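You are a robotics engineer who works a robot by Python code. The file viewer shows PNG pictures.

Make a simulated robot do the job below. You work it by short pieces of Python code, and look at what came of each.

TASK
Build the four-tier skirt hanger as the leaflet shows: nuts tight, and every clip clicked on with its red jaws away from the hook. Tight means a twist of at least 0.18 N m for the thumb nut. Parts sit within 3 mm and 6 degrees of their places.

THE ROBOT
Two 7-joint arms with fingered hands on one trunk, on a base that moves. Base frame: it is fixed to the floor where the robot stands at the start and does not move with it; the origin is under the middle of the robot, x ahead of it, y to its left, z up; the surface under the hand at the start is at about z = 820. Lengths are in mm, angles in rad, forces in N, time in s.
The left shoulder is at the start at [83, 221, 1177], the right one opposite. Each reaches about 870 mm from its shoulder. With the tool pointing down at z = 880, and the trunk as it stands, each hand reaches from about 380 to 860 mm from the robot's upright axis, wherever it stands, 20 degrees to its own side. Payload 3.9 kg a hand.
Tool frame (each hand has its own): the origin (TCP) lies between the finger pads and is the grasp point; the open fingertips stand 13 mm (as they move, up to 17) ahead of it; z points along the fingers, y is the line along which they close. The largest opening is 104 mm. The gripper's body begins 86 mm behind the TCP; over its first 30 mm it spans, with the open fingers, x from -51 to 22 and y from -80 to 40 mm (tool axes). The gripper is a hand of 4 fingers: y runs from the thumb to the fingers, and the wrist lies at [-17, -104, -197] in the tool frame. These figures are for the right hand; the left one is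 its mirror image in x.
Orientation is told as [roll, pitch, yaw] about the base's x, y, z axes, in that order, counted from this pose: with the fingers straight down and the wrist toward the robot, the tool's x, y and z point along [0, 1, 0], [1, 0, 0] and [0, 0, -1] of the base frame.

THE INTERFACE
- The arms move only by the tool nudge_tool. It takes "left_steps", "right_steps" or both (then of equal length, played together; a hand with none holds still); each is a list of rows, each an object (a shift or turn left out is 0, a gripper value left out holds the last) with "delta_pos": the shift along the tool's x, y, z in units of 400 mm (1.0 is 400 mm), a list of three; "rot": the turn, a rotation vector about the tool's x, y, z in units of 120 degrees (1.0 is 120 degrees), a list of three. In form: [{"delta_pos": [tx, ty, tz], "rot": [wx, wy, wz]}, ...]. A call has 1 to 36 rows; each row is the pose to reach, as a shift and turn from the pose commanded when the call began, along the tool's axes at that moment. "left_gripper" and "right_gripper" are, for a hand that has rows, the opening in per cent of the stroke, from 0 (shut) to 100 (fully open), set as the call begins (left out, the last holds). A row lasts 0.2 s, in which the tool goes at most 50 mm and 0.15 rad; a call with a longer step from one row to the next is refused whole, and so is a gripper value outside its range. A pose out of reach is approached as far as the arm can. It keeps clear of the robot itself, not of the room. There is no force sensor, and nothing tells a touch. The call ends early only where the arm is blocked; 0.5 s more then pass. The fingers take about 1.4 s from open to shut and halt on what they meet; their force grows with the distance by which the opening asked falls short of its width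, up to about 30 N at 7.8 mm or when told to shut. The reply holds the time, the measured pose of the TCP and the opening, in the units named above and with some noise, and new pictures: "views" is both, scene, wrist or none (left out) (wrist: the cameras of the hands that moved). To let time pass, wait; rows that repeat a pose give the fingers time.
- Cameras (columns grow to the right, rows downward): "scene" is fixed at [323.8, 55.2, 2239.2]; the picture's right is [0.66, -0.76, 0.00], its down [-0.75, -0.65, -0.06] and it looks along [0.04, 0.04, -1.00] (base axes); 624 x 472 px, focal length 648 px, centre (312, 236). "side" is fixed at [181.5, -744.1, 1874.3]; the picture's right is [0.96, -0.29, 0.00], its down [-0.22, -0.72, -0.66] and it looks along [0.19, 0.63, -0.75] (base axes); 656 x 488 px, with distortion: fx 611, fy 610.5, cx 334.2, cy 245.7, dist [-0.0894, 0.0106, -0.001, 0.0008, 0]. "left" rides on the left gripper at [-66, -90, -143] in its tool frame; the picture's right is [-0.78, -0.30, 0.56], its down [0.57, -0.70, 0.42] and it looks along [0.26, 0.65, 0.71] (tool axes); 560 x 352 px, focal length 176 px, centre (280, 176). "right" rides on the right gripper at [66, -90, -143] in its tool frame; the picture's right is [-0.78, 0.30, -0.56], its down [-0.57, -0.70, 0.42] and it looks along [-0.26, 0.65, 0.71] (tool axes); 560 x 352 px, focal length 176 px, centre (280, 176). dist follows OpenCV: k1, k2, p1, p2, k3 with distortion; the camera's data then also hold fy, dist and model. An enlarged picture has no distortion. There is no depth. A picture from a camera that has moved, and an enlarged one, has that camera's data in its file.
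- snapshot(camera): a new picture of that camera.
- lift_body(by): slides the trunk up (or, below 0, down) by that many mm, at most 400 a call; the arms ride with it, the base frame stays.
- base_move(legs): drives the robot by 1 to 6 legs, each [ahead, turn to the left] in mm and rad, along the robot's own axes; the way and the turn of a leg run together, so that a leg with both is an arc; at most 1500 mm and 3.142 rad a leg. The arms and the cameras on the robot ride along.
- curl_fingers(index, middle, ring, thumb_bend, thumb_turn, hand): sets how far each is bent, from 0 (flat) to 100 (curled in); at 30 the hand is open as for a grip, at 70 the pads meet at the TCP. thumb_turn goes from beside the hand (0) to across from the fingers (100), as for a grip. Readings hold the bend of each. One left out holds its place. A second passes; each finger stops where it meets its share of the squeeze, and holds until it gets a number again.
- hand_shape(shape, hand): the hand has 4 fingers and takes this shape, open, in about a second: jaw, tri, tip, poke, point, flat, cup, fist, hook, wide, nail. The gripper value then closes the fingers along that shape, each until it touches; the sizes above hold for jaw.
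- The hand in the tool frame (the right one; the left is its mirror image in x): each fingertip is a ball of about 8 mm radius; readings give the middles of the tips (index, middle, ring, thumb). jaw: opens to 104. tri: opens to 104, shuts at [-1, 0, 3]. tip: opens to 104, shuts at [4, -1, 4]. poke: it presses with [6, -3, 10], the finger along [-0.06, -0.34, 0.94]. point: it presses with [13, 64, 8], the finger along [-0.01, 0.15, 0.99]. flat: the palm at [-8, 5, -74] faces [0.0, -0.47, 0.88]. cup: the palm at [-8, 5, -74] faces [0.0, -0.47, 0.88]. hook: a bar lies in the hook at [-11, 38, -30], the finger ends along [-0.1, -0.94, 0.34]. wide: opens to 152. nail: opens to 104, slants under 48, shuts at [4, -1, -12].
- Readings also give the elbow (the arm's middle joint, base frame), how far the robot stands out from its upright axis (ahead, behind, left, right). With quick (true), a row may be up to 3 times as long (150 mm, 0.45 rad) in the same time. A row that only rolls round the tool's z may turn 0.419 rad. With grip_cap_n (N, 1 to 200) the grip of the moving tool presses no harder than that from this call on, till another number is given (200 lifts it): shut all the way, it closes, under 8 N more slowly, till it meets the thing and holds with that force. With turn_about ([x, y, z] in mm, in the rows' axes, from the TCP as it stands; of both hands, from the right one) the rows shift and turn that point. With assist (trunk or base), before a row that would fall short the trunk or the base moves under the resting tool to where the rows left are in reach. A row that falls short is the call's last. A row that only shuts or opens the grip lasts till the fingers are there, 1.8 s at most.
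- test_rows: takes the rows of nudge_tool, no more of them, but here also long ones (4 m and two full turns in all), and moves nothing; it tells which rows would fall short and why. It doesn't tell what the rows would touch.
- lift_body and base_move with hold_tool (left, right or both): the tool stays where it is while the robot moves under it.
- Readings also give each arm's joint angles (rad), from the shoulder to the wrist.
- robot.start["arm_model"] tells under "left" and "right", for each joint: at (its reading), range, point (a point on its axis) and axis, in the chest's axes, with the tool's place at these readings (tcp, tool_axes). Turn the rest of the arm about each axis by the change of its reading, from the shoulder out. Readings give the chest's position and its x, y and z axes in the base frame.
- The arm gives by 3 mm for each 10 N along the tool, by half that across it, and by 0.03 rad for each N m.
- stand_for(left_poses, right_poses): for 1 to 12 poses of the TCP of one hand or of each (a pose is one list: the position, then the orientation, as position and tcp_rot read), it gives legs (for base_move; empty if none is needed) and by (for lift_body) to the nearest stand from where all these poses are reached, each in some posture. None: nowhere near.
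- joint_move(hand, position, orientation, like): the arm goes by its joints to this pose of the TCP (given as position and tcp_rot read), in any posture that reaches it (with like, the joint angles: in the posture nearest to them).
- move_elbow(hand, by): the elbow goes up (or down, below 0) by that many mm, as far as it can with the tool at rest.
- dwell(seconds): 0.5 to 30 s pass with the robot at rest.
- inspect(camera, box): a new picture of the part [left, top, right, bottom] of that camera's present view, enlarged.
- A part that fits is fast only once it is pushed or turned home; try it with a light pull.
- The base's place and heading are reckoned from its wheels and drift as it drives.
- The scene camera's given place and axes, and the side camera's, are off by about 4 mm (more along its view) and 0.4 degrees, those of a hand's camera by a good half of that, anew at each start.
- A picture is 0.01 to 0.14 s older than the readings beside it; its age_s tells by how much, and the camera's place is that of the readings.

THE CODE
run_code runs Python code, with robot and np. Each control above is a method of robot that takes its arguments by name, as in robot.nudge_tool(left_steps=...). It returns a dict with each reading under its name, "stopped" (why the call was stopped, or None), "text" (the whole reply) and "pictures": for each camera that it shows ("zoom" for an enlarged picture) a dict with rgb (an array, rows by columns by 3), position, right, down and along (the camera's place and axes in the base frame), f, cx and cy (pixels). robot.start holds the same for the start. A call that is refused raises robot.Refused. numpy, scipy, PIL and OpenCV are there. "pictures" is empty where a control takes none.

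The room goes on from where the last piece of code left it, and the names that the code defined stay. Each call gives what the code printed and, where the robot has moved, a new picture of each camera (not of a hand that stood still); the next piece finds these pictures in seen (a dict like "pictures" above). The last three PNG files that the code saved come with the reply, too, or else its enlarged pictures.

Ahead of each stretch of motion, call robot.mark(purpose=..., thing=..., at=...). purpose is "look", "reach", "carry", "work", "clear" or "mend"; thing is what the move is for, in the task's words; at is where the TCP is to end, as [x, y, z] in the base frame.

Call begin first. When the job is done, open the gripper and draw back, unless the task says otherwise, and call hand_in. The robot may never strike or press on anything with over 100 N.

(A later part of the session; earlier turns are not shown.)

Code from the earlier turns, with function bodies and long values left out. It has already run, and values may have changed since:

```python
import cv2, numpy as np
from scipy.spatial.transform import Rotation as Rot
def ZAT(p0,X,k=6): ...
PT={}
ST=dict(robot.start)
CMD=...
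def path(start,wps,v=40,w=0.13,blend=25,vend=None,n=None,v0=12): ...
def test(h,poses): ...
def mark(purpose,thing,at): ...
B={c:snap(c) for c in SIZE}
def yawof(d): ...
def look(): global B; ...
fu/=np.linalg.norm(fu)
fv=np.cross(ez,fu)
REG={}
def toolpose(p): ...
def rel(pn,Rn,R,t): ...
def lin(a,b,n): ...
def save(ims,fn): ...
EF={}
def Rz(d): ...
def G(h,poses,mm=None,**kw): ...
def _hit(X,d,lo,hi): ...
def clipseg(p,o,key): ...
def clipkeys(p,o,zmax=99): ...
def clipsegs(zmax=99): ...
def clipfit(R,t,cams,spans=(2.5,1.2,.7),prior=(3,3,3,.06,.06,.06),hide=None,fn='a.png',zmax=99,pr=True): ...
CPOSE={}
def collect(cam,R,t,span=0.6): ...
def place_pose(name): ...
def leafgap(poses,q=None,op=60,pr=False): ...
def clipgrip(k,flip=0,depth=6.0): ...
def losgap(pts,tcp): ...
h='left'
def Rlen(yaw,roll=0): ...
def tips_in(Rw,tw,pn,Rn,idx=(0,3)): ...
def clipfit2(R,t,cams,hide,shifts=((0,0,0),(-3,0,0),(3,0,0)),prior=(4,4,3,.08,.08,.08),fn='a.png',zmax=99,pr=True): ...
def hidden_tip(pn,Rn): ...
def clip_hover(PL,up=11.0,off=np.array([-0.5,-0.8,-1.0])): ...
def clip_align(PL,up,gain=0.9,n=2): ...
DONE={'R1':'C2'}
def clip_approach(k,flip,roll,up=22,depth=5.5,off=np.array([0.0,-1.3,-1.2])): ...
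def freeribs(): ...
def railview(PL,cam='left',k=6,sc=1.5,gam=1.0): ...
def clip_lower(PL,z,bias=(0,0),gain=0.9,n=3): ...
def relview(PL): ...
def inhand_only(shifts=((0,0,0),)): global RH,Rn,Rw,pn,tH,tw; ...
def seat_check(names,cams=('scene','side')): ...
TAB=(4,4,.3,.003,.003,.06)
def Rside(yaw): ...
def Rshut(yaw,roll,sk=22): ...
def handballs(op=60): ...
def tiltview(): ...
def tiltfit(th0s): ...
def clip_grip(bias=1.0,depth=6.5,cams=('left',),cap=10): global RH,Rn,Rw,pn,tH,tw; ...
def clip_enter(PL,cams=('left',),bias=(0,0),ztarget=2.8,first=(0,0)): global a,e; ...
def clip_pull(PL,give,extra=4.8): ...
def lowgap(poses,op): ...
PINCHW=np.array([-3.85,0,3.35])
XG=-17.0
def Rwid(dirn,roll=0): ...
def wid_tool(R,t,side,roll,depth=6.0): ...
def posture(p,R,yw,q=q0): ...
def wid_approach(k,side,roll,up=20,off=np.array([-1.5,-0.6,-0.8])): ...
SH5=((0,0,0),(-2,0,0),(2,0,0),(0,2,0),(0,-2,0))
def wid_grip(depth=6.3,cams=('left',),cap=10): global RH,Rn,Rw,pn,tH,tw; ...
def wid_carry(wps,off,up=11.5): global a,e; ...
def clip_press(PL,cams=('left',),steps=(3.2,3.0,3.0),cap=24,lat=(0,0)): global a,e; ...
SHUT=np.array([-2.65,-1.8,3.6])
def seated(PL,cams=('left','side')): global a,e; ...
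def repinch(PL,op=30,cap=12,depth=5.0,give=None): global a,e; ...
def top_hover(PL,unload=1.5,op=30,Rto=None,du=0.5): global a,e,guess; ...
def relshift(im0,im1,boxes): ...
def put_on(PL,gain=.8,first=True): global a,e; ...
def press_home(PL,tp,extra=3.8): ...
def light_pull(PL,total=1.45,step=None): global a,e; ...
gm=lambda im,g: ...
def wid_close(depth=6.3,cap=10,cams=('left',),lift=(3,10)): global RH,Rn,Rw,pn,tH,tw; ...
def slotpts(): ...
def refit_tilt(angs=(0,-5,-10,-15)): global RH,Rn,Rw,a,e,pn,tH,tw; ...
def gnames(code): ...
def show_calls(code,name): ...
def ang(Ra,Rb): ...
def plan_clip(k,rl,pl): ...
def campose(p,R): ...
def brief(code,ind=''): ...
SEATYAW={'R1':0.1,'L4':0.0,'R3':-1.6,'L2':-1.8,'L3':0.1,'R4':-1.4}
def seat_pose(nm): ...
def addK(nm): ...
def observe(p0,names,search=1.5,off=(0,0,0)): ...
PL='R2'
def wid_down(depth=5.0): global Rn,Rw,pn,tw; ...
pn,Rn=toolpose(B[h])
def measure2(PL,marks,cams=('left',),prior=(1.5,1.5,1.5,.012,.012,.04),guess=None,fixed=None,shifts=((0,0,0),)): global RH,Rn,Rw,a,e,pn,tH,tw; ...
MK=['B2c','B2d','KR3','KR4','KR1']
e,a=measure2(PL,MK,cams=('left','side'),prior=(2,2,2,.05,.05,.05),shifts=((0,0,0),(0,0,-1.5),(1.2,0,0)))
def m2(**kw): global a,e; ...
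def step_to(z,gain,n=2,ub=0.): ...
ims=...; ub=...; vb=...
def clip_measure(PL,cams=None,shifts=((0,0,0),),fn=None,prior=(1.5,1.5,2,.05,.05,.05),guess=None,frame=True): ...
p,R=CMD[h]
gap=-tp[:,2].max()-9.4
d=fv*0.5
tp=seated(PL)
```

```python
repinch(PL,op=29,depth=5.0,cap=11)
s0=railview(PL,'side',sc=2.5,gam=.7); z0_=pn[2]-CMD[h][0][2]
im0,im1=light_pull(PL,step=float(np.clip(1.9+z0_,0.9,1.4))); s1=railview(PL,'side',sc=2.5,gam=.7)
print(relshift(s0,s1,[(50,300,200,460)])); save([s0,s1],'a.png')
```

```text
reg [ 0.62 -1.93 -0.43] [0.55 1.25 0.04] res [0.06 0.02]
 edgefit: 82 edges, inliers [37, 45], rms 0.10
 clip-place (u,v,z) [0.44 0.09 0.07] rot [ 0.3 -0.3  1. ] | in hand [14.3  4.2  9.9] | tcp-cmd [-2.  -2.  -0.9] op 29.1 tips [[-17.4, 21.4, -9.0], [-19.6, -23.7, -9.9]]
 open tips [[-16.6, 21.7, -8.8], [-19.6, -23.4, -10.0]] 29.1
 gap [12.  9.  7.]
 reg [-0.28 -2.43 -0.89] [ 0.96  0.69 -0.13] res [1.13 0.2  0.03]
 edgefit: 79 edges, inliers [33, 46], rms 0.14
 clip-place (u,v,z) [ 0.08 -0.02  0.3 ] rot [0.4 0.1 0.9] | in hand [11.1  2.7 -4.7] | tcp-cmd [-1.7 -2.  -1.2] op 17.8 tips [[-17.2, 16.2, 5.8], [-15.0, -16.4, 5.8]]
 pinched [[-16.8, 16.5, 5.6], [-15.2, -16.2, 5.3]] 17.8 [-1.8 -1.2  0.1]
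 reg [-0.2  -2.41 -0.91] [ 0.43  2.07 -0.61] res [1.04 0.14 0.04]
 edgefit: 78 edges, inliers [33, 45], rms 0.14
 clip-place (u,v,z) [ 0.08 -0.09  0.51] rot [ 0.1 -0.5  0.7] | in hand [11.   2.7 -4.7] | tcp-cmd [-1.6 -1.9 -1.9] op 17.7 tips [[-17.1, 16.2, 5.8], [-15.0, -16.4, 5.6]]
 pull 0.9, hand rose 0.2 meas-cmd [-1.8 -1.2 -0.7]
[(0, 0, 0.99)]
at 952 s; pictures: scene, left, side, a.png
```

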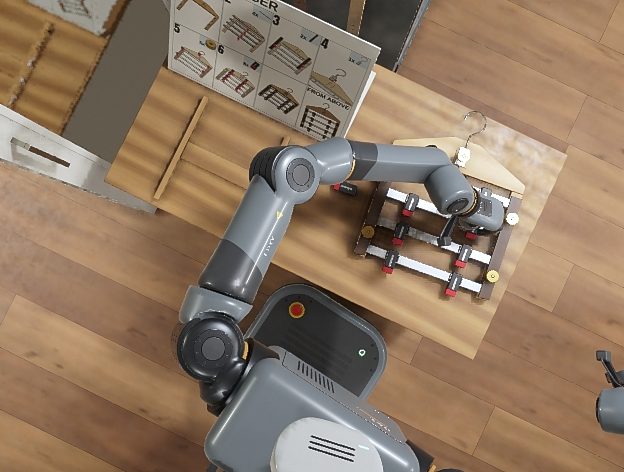

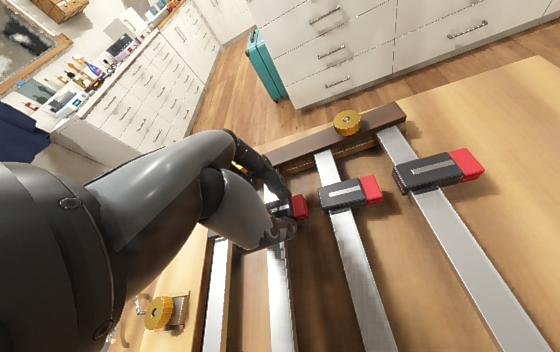

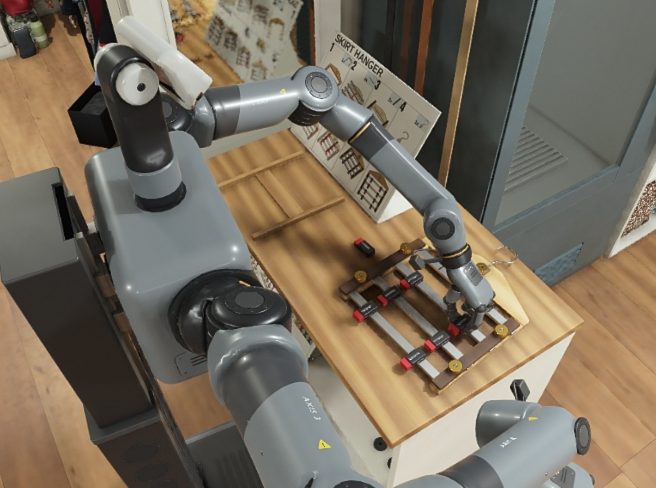

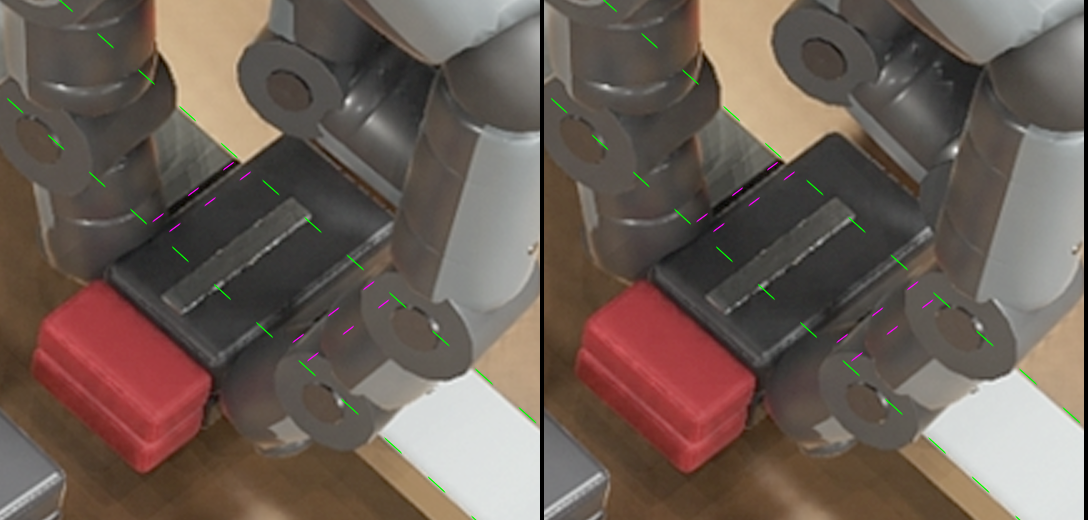

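```python
im0,im1=light_pull(PL,step=0.5); s1=railview(PL,'side',sc=2.5,gam=.7)
print(relshift(s0,s1,[(50,300,200,460)])); save([s0,s1],'a.png')
p0,R0_=CMD[h]
def plan_clip(k,rl,pl,via=None):
    ta=wid_approach(k,-1,rl,off=np.array([-2.,-0.6,0.])); 
    ps=path((p0+[0,0,14],R0_),[(p0+[0,0,42],R0_)]+(via(ta) if via else [])+[(ta[0]+[0,0,38],ta[1]),ta],v=36,w=0.14,blend=16,vend=6,v0=14)
    tg=wid_tool(*CPOSE[k],-1,rl)
    o,q_=leafgap(ps+[tg],op=35); print(k,rl,pl,'yaw %.0f'%yawof(ta[1][:,1]),len(ps),o[:,0].round(),o[:,2].round(),o[:,3].min().round(2),lowgap(ps+[tg],35).min(),q_.round(2))
    Rt,tt=place_pose(pl); tpl=wid_tool(Rt,tt,-1,rl); print('   place',tpl[0].round(1),round(yawof(tpl[1][:,1])),lowgap([tpl],20),lowgap([tpl],24),lowgap([tpl],28))
    ps2=path(tg,[(tg[0]+[0,0,55],tg[1]),(tpl[0]+[0,0,40],tpl[1]),tpl],v=38,w=0.14,blend=14)
    o,q2=leafgap(ps2,q_,op=24); print('   ',len(ps2),o[:,0].round(),o[:,2].round(),o[:,3].min().round(2),q2.round(2),lowgap(ps2,24).min())
    return ta,tg,tpl,ps,ps2
ta,tg,tpl,ps,ps2=plan_clip('C4',0,'L1')
```

```text
reg [-0.37 -2.47 -0.82] [ 1.18  0.31 -0.21] res [0.95 0.22 0.04]
 edgefit: 77 edges, inliers [33, 43], rms 0.13
 clip-place (u,v,z) [ 0.02 -0.08  0.64] rot [ 0.2 -0.6  0.7] | in hand [11.2  3.1 -4.5] | tcp-cmd [-2.  -1.7 -2. ] op 17.5 tips [[-17.3, 15.8, 5.4], [-15.2, -16.8, 5.3]]
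 pull 0.5, hand rose 0.4 meas-cmd [-2.2 -0.7 -1.7]
[(0, 0, 0.99)]
C4 0 L1 yaw -143 15 [228. 210. 186. 164. 144. 126. 109.  95.  84.  75.  68.  63.  54.  46.  42.  35.] [179. 160. 136. 114.  94.  77.  62.  49.  39.  33.  33.  35.  31.  24.  20.  13.] 0.36 22.0 [ 1.15  0.95 -1.67  1.26 -0.96  1.36  0.81]
   place [631.5  12.  845.9] -55 [4.] [3.] [2.]
    16 [ 42.  54.  58.  58.  59.  60.  62.  66.  71.  76.  83.  91. 100. 108. 101.  96.] [20. 32. 35. 33. 33. 34. 36. 39. 42. 46. 50. 54. 60. 66. 58. 52.] 0.6 [ 1.27  0.9  -1.8   1.41 -0.94  0.37  2.31] 3.0
at 952 s; pictures: scene, side, a.png
```

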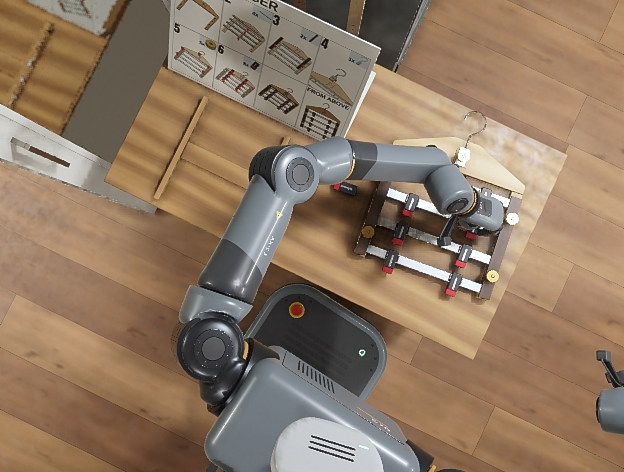

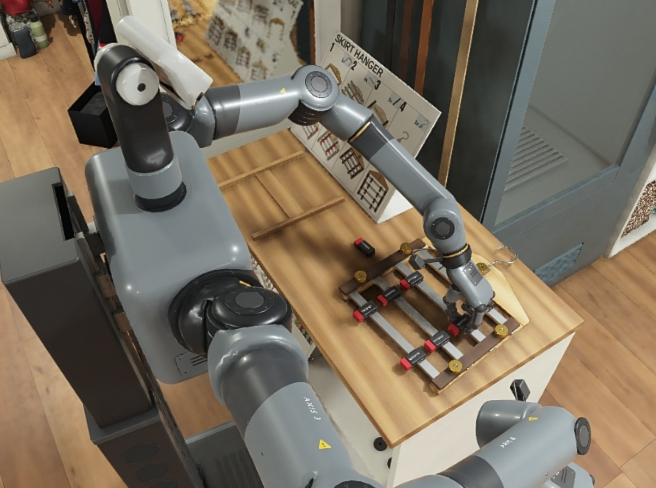

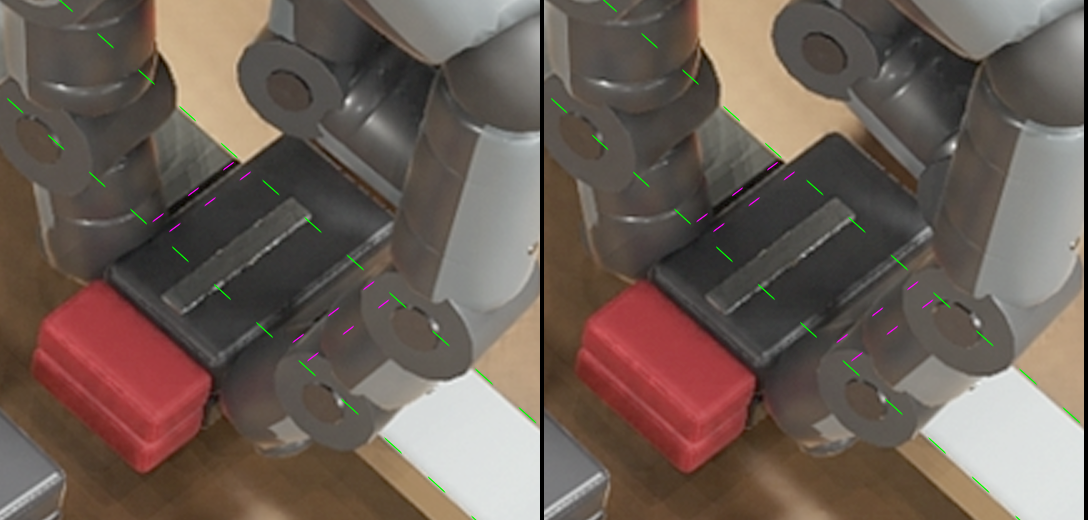

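```python
DONE['R2']='C7'; RIBS=freeribs(); SEATYAW['R2']=0.8; addK('R2')
k='C4'; Rc,tc=CPOSE[k]
def tool_lean(R,t,rl,lean,dy=0,depth=6.0):
    Rg=Rot.from_rotvec(R[:,0]*np.radians(lean)).as_matrix()@Rz(dy)@Rwid(yawof(R[:,0])-90,rl); return t+R@np.array([XG,0,depth])-Rg@PINCHW,Rg
Rt,tt=place_pose('L1')
_,qa=leafgap(ps,op=35)
for rl in(0,-5,5):
    for lean in(-6,-3,0,3,6):
        g_=tool_lean(Rc,tc,rl,lean); o,q_=leafgap(lin(ps[-1],g_,3),qa,op=35); pl_=tool_lean(Rt,tt,rl,lean)
        o2,q2=leafgap(path(g_,[(g_[0]+[0,0,55],g_[1]),(pl_[0]+[0,0,40],pl_[1]),pl_],v=38,w=0.14,blend=14),q_,op=24)
        print(rl,lean,'leaf',o[-1,[0,2]].round(),'nut',lowgap([pl_],22),lowgap([pl_],28),'q6',q2[5].round(2),'tip depths',((g_[0]+np.array([[-8,13,3.8],[0.7,-17,2.3]])@g_[1].T-tc)@Rc)[:,2].round(1))
```

```text
0 -6 leaf [15. -7.] nut [-2.] [-3.] q6 0.33 tip depths [5.  6.8]
0 -3 leaf [26.  3.] nut [1.] [-0.] q6 0.34 tip depths [5.7 5.9]
0 0 leaf [35. 13.] nut [4.] [2.] q6 0.37 tip depths [6.5 4.9]
0 3 leaf [38. 23.] nut [6.] [3.] q6 0.4 tip depths [7.2 4. ]
0 6 leaf [40. 32.] nut [7.] [5.] q6 0.44 tip depths [7.9 3.1]
-5 -6 leaf [ 22. -10.] nut [-1.] [-2.] q6 0.44 tip depths [4.9 6.8]
-5 -3 leaf [32. -1.] nut [2.] [1.] q6 0.46 tip depths [5.7 5.9]
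-5 0 leaf [37.  9.] nut [5.] [3.] q6 0.48 tip depths [6.4 5. ]
-5 3 leaf [39. 19.] nut [6.] [4.] q6 0.51 tip depths [7.1 4.1]
-5 6 leaf [41. 28.] nut [8.] [6.] q6 0.54 tip depths [7.8 3.1]
5 -6 leaf [12. -4.] nut [-3.] [-4.] q6 0.21 tip depths [5.1 6.8]
5 -3 leaf [24.  6.] nut [-0.] [-1.] q6 0.22 tip depths [5.8 5.8]
5 0 leaf [33. 16.] nut [3.] [1.] q6 0.25 tip depths [6.5 4.9]
5 3 leaf [36. 26.] nut [5.] [3.] q6 0.29 tip depths [7.2 4. ]
5 6 leaf [39. 36.] nut [7.] [5.] q6 0.32 tip depths [7.9 3.1]
at 952 s; pictures: none, as the robot has not moved
```

```python
tg=tool_lean(Rc,tc,0,3); ta=(tg[0]-np.array([-2.,-0.6,0.])+[0,0,20],tg[1]); p0,R0_=CMD[h]
ps=path((p0+[0,0,14],R0_),[(p0+[0,0,42],R0_),(ta[0]+[0,0,38],ta[1]),ta],v=36,w=0.14,blend=16,vend=6,v0=14)
o,q_=leafgap(ps+[tg],op=35); print(o[:,2].round(),lowgap(ps+[tg],35)); t_=test(h,ps+[tg])['text']; assert 'every row' in t_ and o[:,2].min()>18
mark('clear','clip',p0+[0,0,30])
G(h,[(p0-[0,0,1.2],R0_),(p0-[0,0,1.0],R0_),(p0+[0,0,4],R0_),(p0+[0,0,14],R0_)],29,grip_cap_n=200,pr=False)
mark('reach','clip',tg[0])
G(h,ps+[ps[-1]],35,pr=False)
look(); REG.pop(h,None); pn,Rn=toolpose(B[h]); Rw,tw=clipfit2(*CPOSE[k],[h],hidden_tip(pn,Rn),shifts=SH5,prior=TAB,fn=None); ims=list(EF['ims'])
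print(tw.round(1),yawof(Rw[:,0]),tips_in(Rw,tw,pn,Rn).round(1).tolist(),ST['left_opening'],(pn-CMD[h][0]).round(1))
o,q_=leafgap([CMD[h],tg],op=35); print('leaf now/at grip',o[:,[0,2]].round(),q_.round(2))
seat_check(['R2']); 
save(ims+[ZAT(B['scene'],np.array([620,205,1000.]),k=3)['rgb'],ZAT(B['side'],np.array([620,205,1000.]),k=3)['rgb']],'a.png')
```

```text
[179. 161. 138. 117.  98.  81.  67.  56.  47.  41.  41.  44.  42.  34.  30.  23.] [22. 28. 29. 40. 30. 29. 28. 25. 23. 29. 35. 53. 63. 51. 42. 26.]
 edgefit: 41 edges, inliers [41], rms 0.05
[518.9 113.1 836. ] -66.83602583168836 [[-17.0, 25.7, -10.5], [-19.7, -25.8, -14.7]] 33.9 [ 0.4  2.  -1.4]
leaf now/at grip [[45. 29.]
 [38. 22.]] [ 1.15  0.97 -1.66  1.31 -1.    1.31  0.84]
R2 [ 0.34 -0.    0.25] [ 0.3 -0.3  0.8] [50, 51]
at 957 s; pictures: scene, left, side, a.png
```

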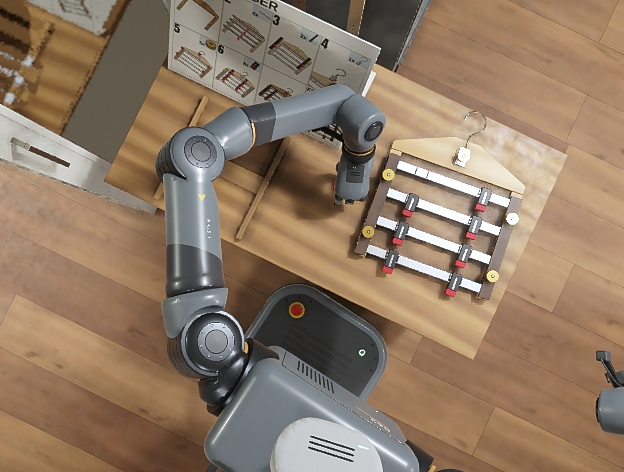

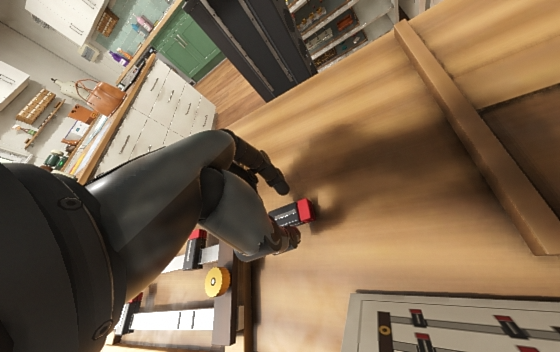

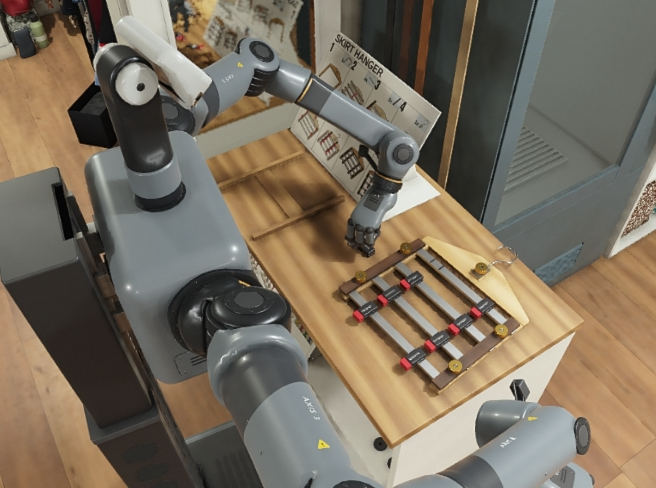

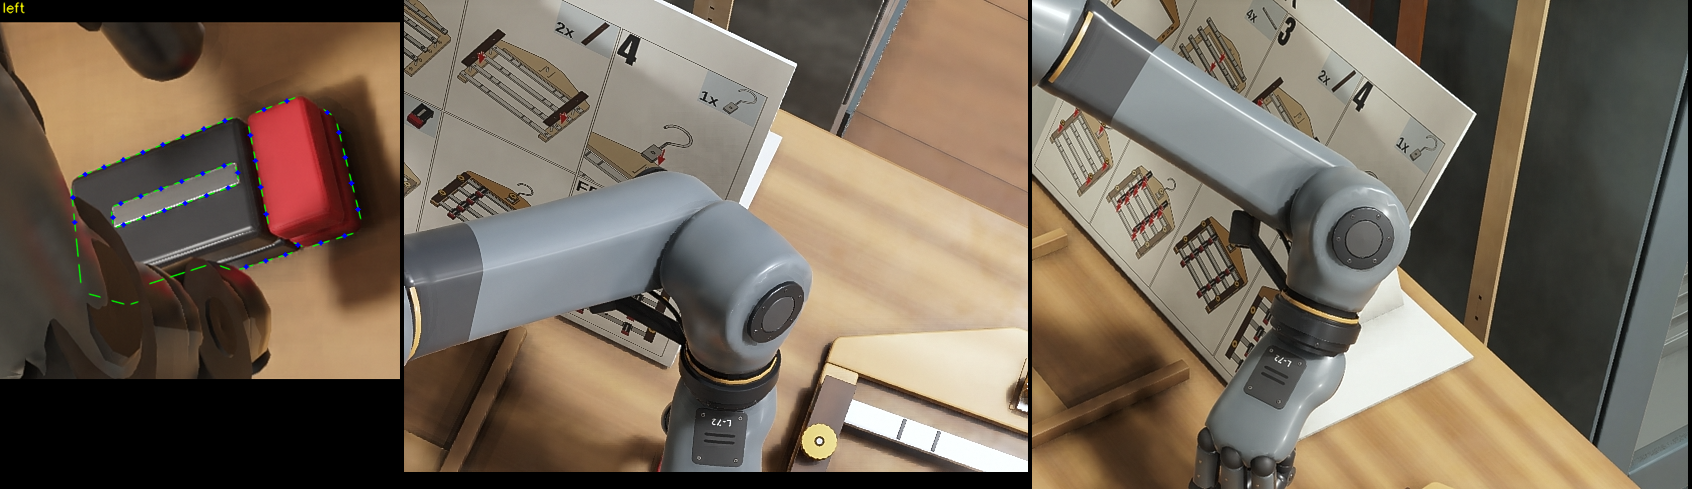

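```python
PL='L1'
tp=tips_in(Rw,tw,pn,Rn); d=Rw@(np.array([XG,0,4.3])-tp.mean(0)); p,R=CMD[h]; print(d.round(1))
G(h,[(p+d*[s1,s1,s2],R) for s1,s2 in((.7,.25),(1,.6),(1,.88),(1,1))],pr=False)
look(); pn,Rn=toolpose(B[h]); Rw,tw=clipfit2(Rw,tw,[h],hidden_tip(pn,Rn),shifts=SH5,prior=TAB,fn=None); tp=tips_in(Rw,tw,pn,Rn); print(tw.round(1),' open tips',tp.round(1).tolist(),EF['n'],(pn-CMD[h][0]).round(1)); ims=list(EF['ims'])
assert abs(tp[:,0].mean()-XG)<3 and abs(tp[:,2].mean()-4.3)<2 and EF['n'][0]>25
p,R=CMD[h]; d=Rw@(np.array([XG,0,5.9])-tp.mean(0))*0.85
G(h,[(p+d,R)]*4,0,grip_cap_n=10,pr=False)
LEV=(1.5,1.5,1.,.008,.008,.05)
look(); pn,Rn=toolpose(B[h]); tp=tips_in(Rw,tw,pn,Rn); t0=tw+Rw[:,1]*tp[:,1].mean()
Rw,tw=clipfit2(Rw,t0,[h],hidden_tip(pn,Rn),shifts=SH5,prior=LEV,fn=None); RH,tH=rel(pn,Rn,Rw,tw); ims+=EF['ims']
print(' held',tw.round(1),'yaw %.1f'%yawof(Rw[:,0]),'tilt',np.degrees(Rw[:2,2]).round(1),tips_in(Rw,tw,pn,Rn).round(1).tolist(),ST['left_opening'],tH.round(1))
mark('carry','clip',clip_hover(PL,0)[0]); p,R=CMD[h]; G(h,[(p+[0,0,z_],R) for z_ in (3,10)],pr=False)
look(); pn,Rn=toolpose(B[h]); Rw,tw=clipfit2(Rn@RH,pn+Rn@tH,[h],hidden_tip(pn,Rn),shifts=((0,0,0),),prior=(1.5,1.5,1.,.02,.02,.05),fn=None); RH,tH=rel(pn,Rn,Rw,tw); ims+=EF['ims']
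print(' lifted',tH.round(1),'yaw %.1f'%yawof(Rw[:,0]),'tilt',np.degrees(Rw[:2,2]).round(1),tips_in(Rw,tw,pn,Rn).round(1).tolist(),ST['left_opening'])
save(ims+[gm(ZAT(B['side'],tw,k=6)['rgb'],.6)],'a.png')
```

```text
[  0.5  -1.2 -16.9]
 edgefit: 43 edges, inliers [43], rms 0.06
[517.3 111.4 835.7]  open tips [[-15.2, 26.1, 6.2], [-18.0, -25.4, 2.0]] [43] [-1.4 -0.1 -1.5]
 edgefit: 34 edges, inliers [34], rms 0.10
 held [517.2 111.6 835.1] yaw -69.2 tilt [ 0.1 -0.2] [[-16.8, 16.4, 6.0], [-17.7, -15.7, 2.0]] 18.4 [13.3  2.7 -1.4]
 edgefit: 33 edges, inliers [33], rms 0.11
 lifted [13.5  3.6 -1.3] yaw -71.6 tilt [1.5 0.4] [[-16.5, 16.4, 5.5], [-17.9, -17.0, 3.7]] 15.6
at 961 s; pictures: scene, left, side, a.png
```

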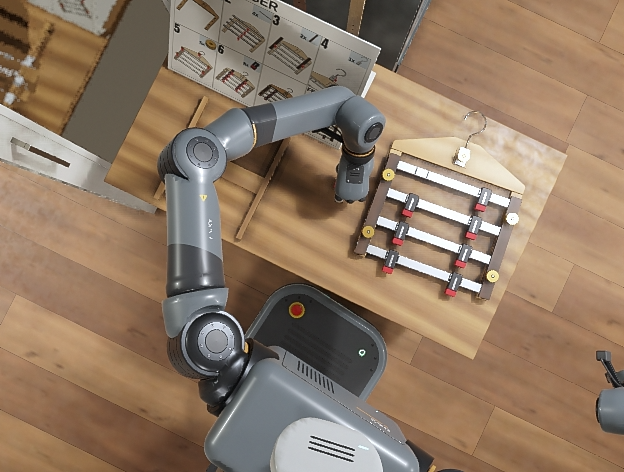

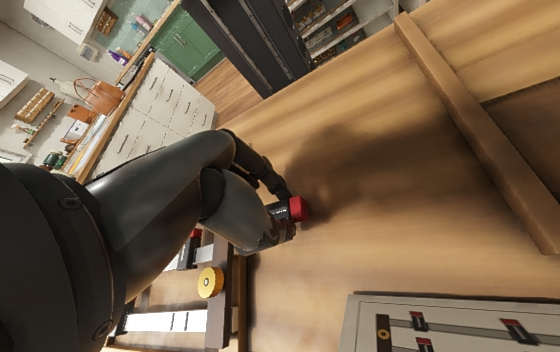

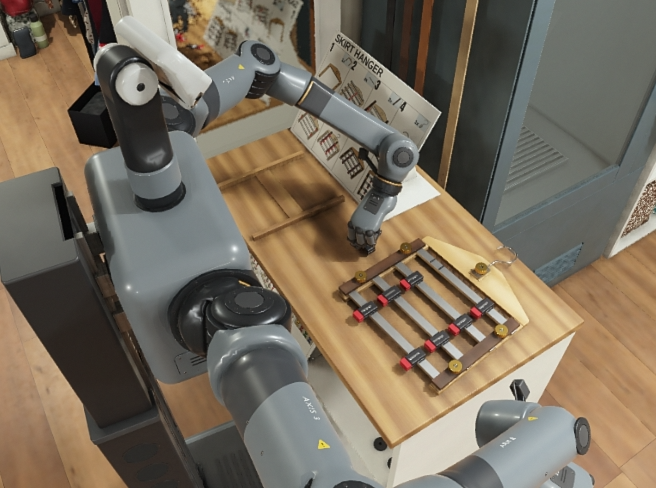

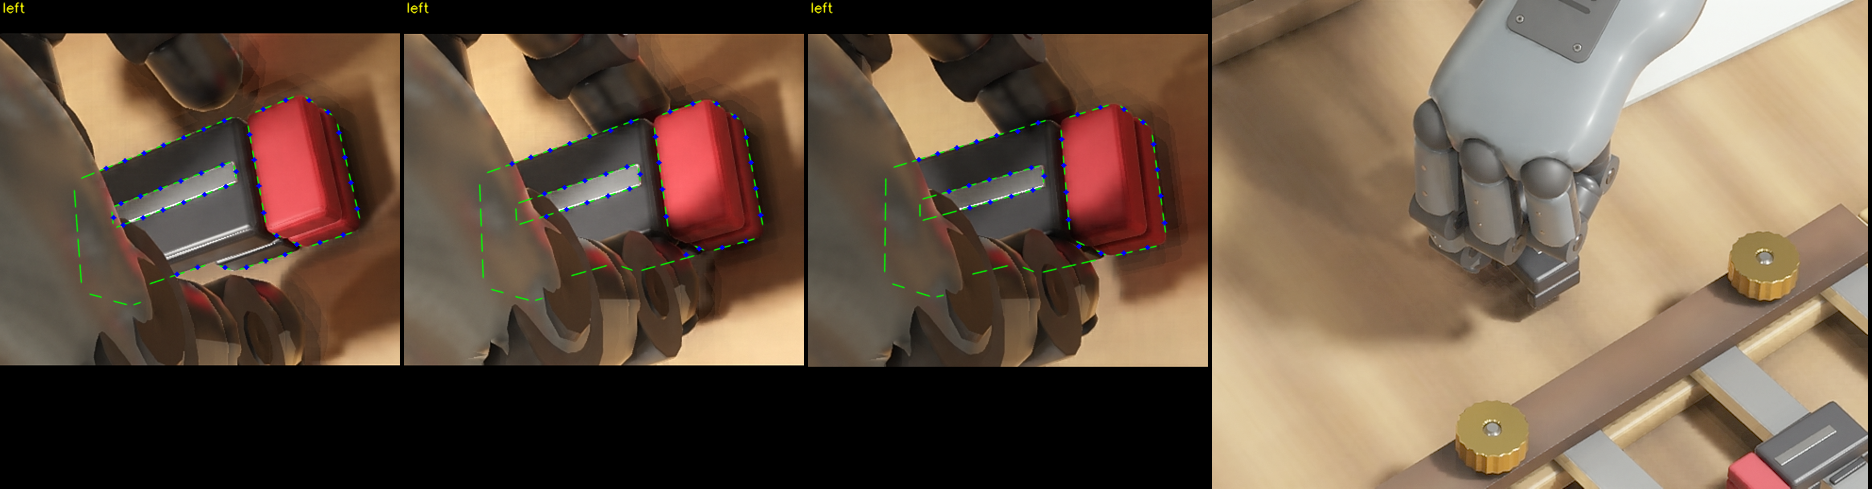

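```python
th=clip_hover(PL,13.0,off=np.array([-2.3,-1.2,-0.8])); p0,R0_=CMD[h]
ps=path(CMD[h],[(p0+[0,0,44],R0_),(np.r_[th[0][:2]*.95+p0[:2]*.05,p0[2]+46],th[1]),(th[0]+[0,0,12],th[1]),th],v=36,w=0.14,blend=12,vend=5,v0=9)
o,q_=leafgap(ps,op=24); lg=lowgap(ps,22); print(len(ps),'leaf',o[:,0].min().round(),o[:,2].min().round(),'margin',o[:,3].min().round(2),q_.round(2),lg); t_=test(h,ps)['text']; print(t_[:60])
cor=np.array([[x_,y_,15.5] for x_ in(-36,-12,14) for y_ in(-11,11)])
gp=[min(np.hypot(np.maximum(np.linalg.norm(W_[:,:2]-PT['LA'][:2],axis=1)-13,0),np.maximum(W_[:,2]-862,0))) for W_ in [p_+(tH+cor@RH.T)@R_.T for p_,R_ in ps]]; print(np.round(gp))
print('seated gap',lowgap([clip_hover(PL,1.0,off=np.zeros(3))],22),lowgap([clip_hover(PL,1.0,off=np.zeros(3))],28))
assert 'every row' in t_ and lg.min()>6 and o[:,2].min()>15 and min(gp)>8
G(h,ps+[ps[-1]])
MK=['B1a','KL2','KL3','KR2','KR3']
e,a=measure2(PL,MK,fixed=['KR2','KL4','KR4','KL3','KR1'],cams=('left','side'),prior=(2,2,2,.05,.05,.05),shifts=((0,0,0),(0,0,-1.5),(1.2,0,0))); ims=list(EF['ims'])
save(ims+[railview(PL,'side',sc=2.5,gam=.7)],'a.png')
```

```text
16 leaf 48.0 32.0 margin 0.44 [ 1.36  0.91 -1.84  1.44 -1.05  0.36  2.54] [48. 66. 54. 43. 34. 28. 25. 19. 17. 17. 17. 20. 26. 26. 17. 13.]
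every row is in reach
left fingertips at the last pose, as n
[51. 51. 38. 26. 17. 14. 14. 14. 14. 15. 15. 21. 31. 40. 43. 44.]
seated gap [7.] [5.]
t=964.5 left [631.7  11.6 859.5] rpy [ -0.17   1.43 -50.13] | meas-cmd [-2.06  0.17 -1.57] mrad [-2.9   3.54  2.  ] | open 17.4
 frame moved [0.16 0.13 0.01] inliers 5/5 now [580.  -86.4] 21.32
 reg [ 0.06 -0.95 -0.11] [-0.67  0.55 -1.79] res [0.09 0.18 0.13 0.1 ]
 edgefit: 78 edges, inliers [36, 42], rms 0.12
 clip-place (u,v,z) [-0.59 -0.76 11.89] rot [1.3 0.5 1.6] | in hand [13.1  3.4 -1.3] | tcp-cmd [-2.  -1.9 -1.9] op 17.4 tips [[-16.6, 16.1, 5.2], [-17.2, -16.8, 3.4]]
at 964 s; pictures: scene, left, side, a.png
```

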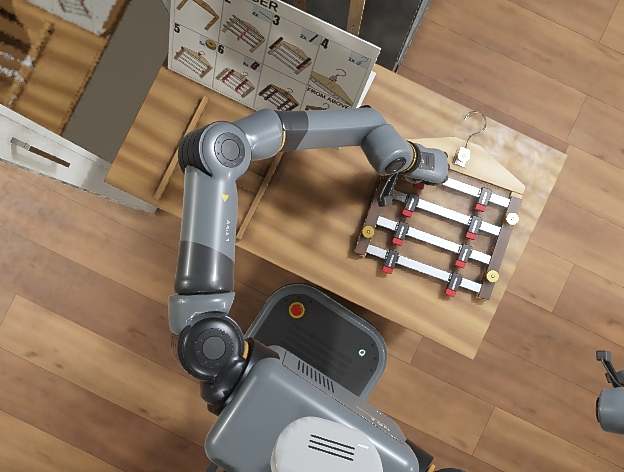

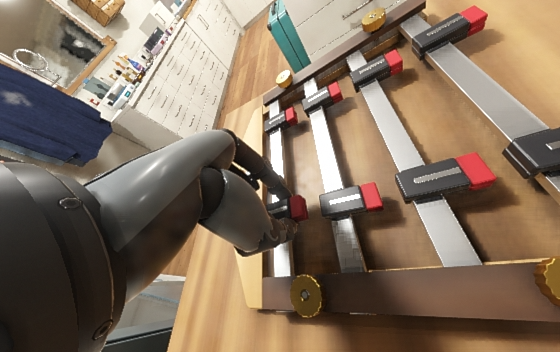

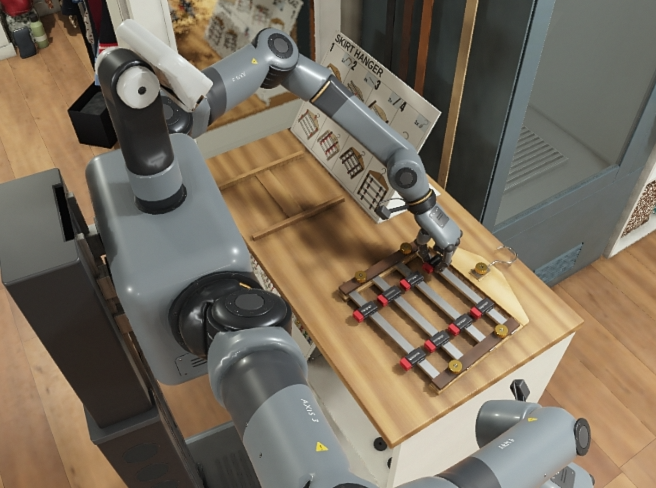

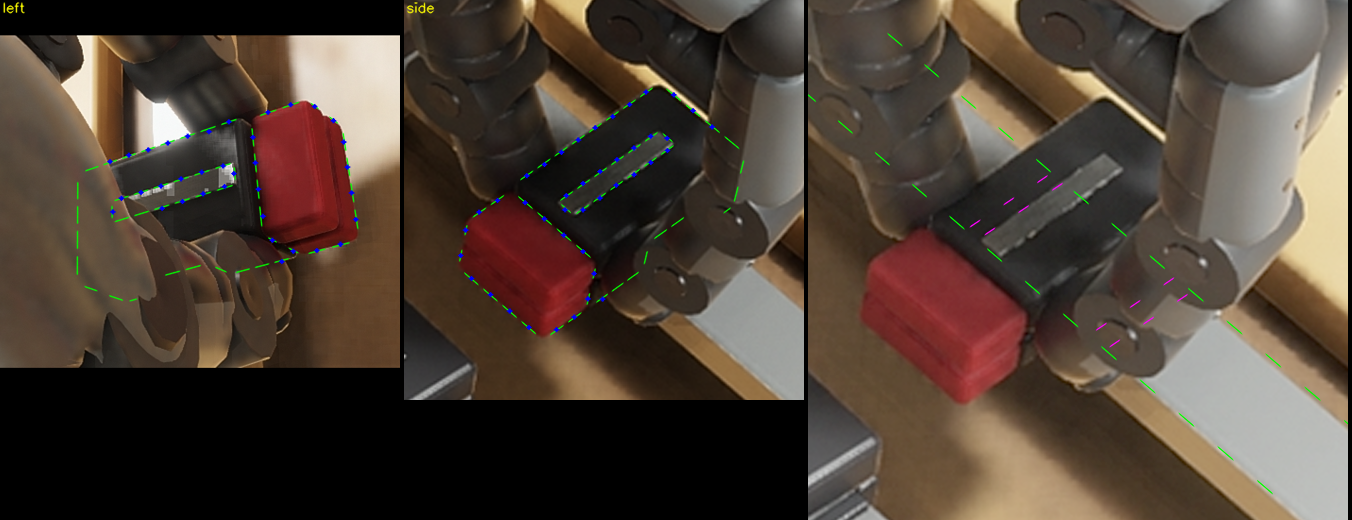

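```python
MK=['KL2','KL3','KR2']
step_to(9.3,0.8)
ub,vb=m2(); save(list(EF['ims']),'a.png')
```

```text
reg [ 1.82 -0.82  0.09] [-0.9   0.87 -0.01] res [0.1  0.09 0.1 ]
 edgefit: 77 edges, inliers [35, 42], rms 0.11
 clip-place (u,v,z) [-0.11  0.15 10.13] rot [0.4 0.1 0.3] | in hand [13.   3.2 -1.7] | tcp-cmd [-2.1 -1.6 -1.3] op 17.4 tips [[-16.4, 16.3, 5.5], [-17.0, -16.6, 3.7]]
   slot mouth off -0.30, body off 0.35
at 965 s; pictures: scene, side, a.png
```

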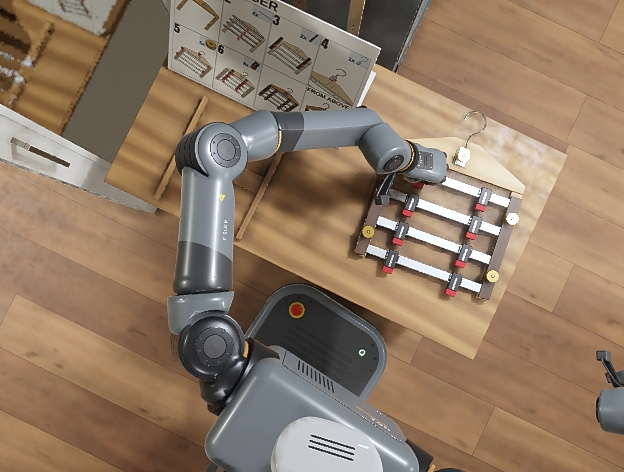

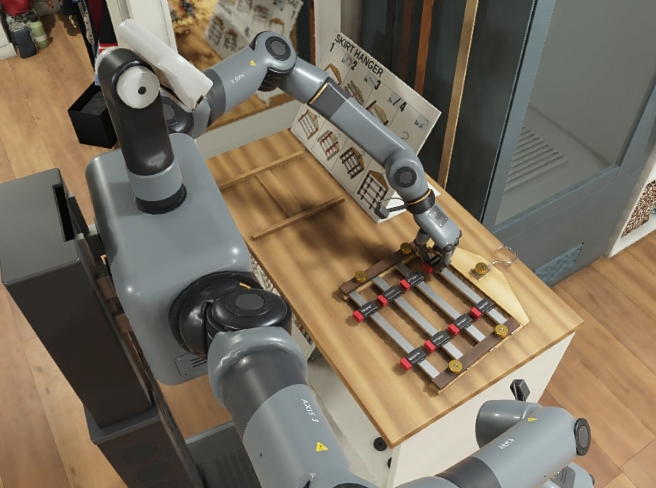

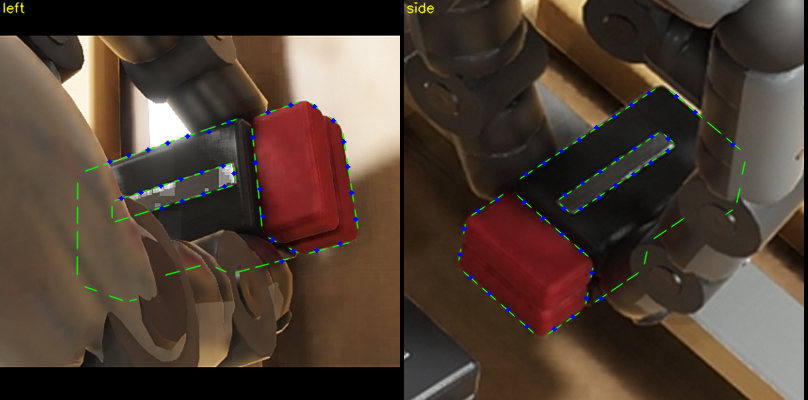

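```python
p,R=CMD[h]; d=fu*0.15-fv*0.2; G(h,[(p+d-[0,0,1.6],R),(p+d-[0,0,3.8],R)],pr=False)
ub,vb=m2(); ims=list(EF['ims'])
if abs(ub)<0.6 and abs(a[1])<2.5:
    p,R=CMD[h]; d=-fv*vb*0.5-fu*ub*0.5; G(h,[(p+d-[0,0,1.3],R),(p+d-[0,0,2.6],R)],pr=False)
    ub,vb=m2(); ims+=EF['ims']
save(ims,'a.png')
```

```text
reg [-0.8  -1.07 -0.71] [-1.32  1.21 -0.81] res [0.09 0.08 0.05]
 edgefit: 77 edges, inliers [36, 41], rms 0.13
 clip-place (u,v,z) [-0.11 -0.2   6.67] rot [ 2.5 -0.   0. ] | in hand [12.9  3.3 -2. ] | tcp-cmd [-2.1 -1.7 -1.3] op 17.3 tips [[-18.3, 14.6, 5.9], [-18.5, -15.5, 4.7]]
   slot mouth off -0.25, body off 0.29
 reg [-0.1  -0.74  0.13] [-0.48  1.11  0.48] res [0.14 0.1  0.04]
 edgefit: 76 edges, inliers [35, 41], rms 0.13
 clip-place (u,v,z) [1.01 0.49 3.47] rot [2.5 0.7 0.1] | in hand [13.   3.4 -1.6] | tcp-cmd [-1.7 -0.5 -1.5] op 16.9 tips [[-18.4, 14.5, 5.7], [-18.3, -15.2, 4.6]]
   slot mouth off 0.65, body off 0.98
at 967 s; pictures: scene, left, side, a.png
```

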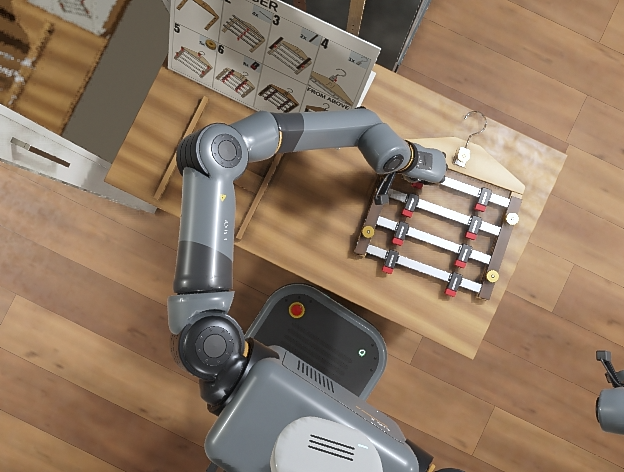

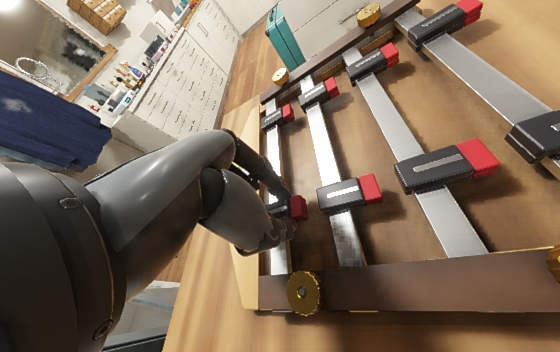

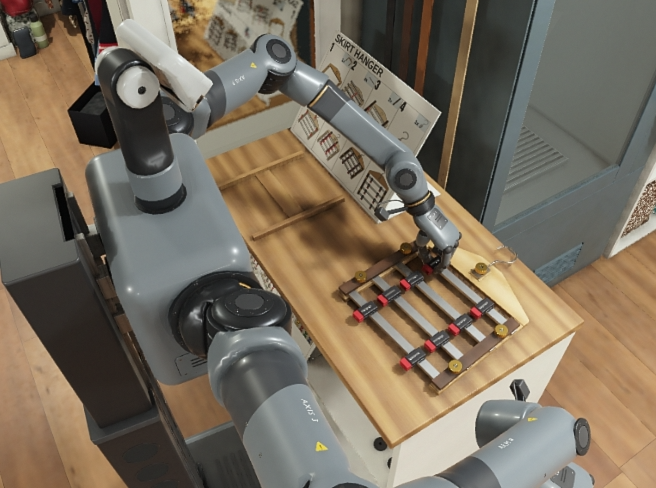

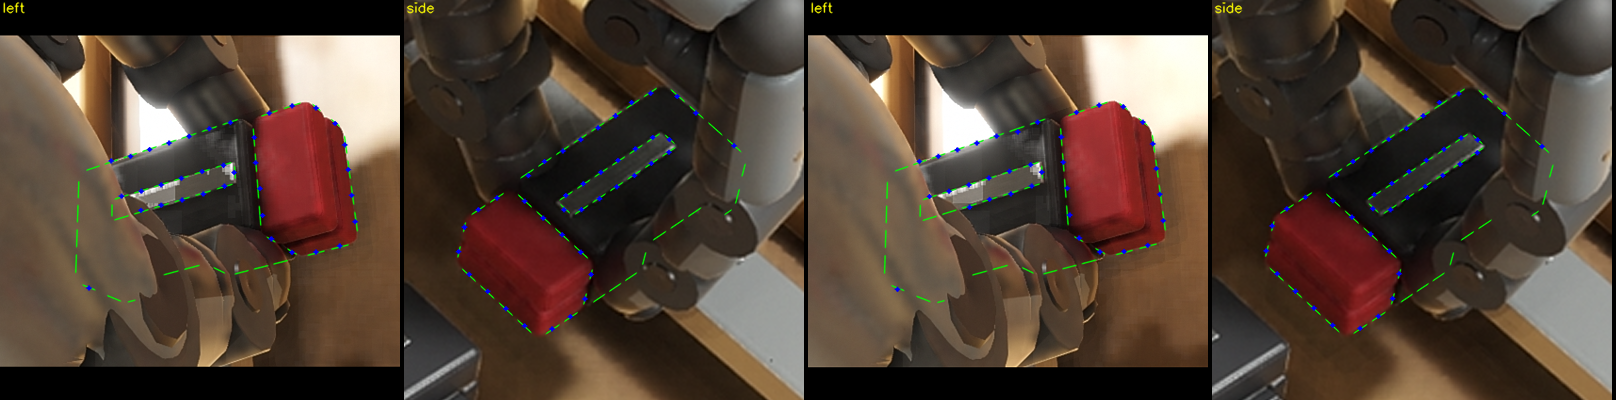

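```python
p,R=CMD[h]; d=-fv*0.8-fu*0.45; G(h,[(p+d-[0,0,0.6],R),(p+d-[0,0,2.0],R)],pr=False)
ub,vb=m2(); save(list(EF['ims'])+[railview(PL,'side',sc=2.5,gam=.5)],'a.png')
```

```text
reg [ 0.19 -1.51  0.21] [-1.18  0.45 -0.28] res [0.13 0.08 0.05]
 edgefit: 76 edges, inliers [35, 41], rms 0.12
 clip-place (u,v,z) [ 0.14 -0.1   1.63] rot [ 2.6  0.4 -0.1] | in hand [13.   3.5 -1.8] | tcp-cmd [-2.2 -0.4 -1.5] op 16.9 tips [[-18.4, 14.4, 5.7], [-18.4, -15.3, 4.7]]
   slot mouth off -0.10, body off 0.40
at 967 s; pictures: scene, side, a.png
```

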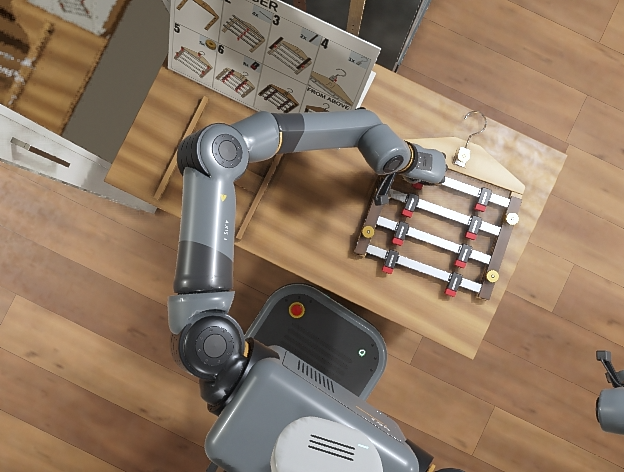

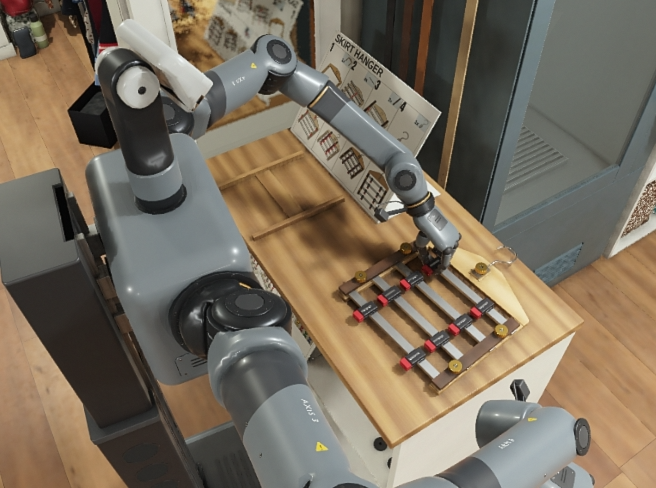

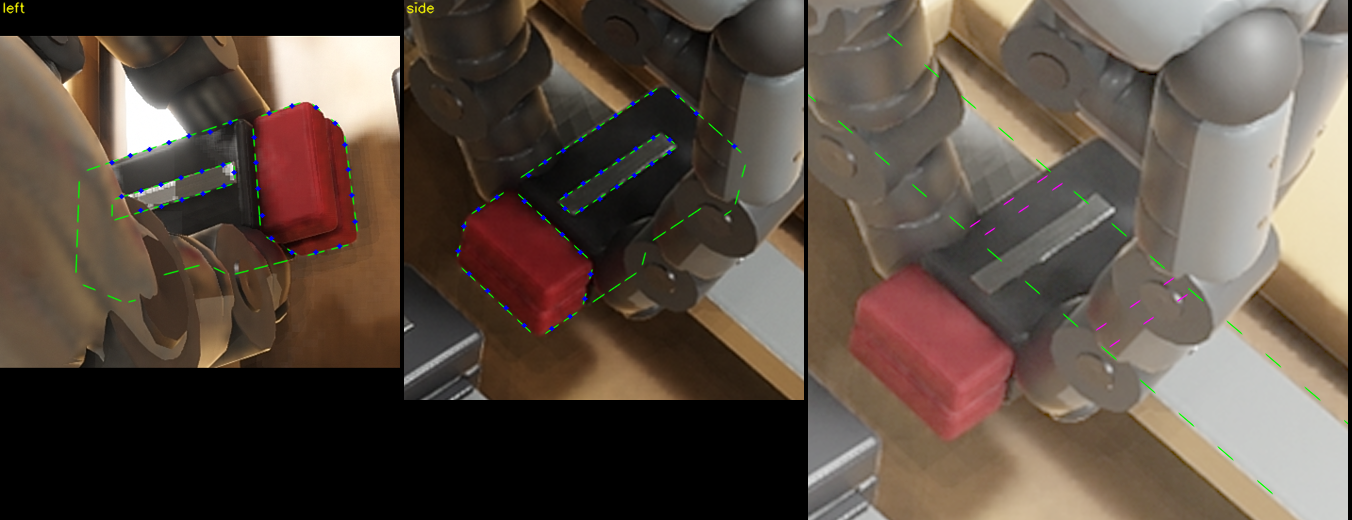

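```python
def top_hover(PL,unload=0.6,op=28,du=0.5,hi=7.5):
    global e,a,guess
    Rt,tt=place_pose(PL); p,R=CMD[h]; off=pn-p; off[2]=-0.5; guess=(Rw,tw)
    tgt=np.r_[(tt+fu*du)[:2],tt[2]+8+hi]-R@SHUT-off
    mark('work','clip',tgt-[0,0,11]); p1=p+[0,0,unload]; top=tgt[2]
    A_=[(p1,R),(p1+[0,0,1],R),(np.r_[p1[:2]*.9+tgt[:2]*.1,(p1[2]+top)/2],R),(np.r_[p1[:2]*.6+tgt[:2]*.4,top],R)]; print(lowgap([(x+off,R) for x,_ in A_],op))
    G(h,A_,op,grip_cap_n=200,pr=False)
    G(h,[(np.r_[p1[:2]*.15+tgt[:2]*.85,top],R),(tgt,R),(tgt,R)],0,grip_cap_n=15,pr=False)
    e,a=clip_measure(PL,guess=guess,shifts=((0,0,0),(0,0,-1.5),(1.5,0,0))); tp=tips_in(*place_pose(PL),pn,Rn); print(' tips over place',tp.round(1).tolist(),ST['left_fingertips']); return tp
tp=top_hover(PL)
save(list(EF['ims'])+[railview(PL,'side',sc=2.5,gam=.6)],'a.png')
```

```text
[ 5.  5.  9. 15.]
 reg [ 0.63 -0.84  0.2 ] [-1.32  1.35  0.49] res [0.07 0.04 0.04]
 edgefit: 77 edges, inliers [35, 42], rms 0.11
 clip-place (u,v,z) [-0.01 -0.19  1.73] rot [ 0.2 -3.3 -0.3] | in hand [-2.8 -3.6 16.7] | tcp-cmd [-1.2 -2.2 -1.2] op 0.0 tips [[-1.2, 10.3, -11.9], [0.9, -7.6, -12.9]]
 tips over place [[-2.0, 10.5, -13.5], [0.2, -7.4, -14.7]] [[-7.7, 5.6, 4.9], [10.3, -3.2, -46.4], [29.9, -6.8, -54.6], [-0.4, -10.9, 3.8]]
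at 971 s; pictures: scene, left, side, a.png
```

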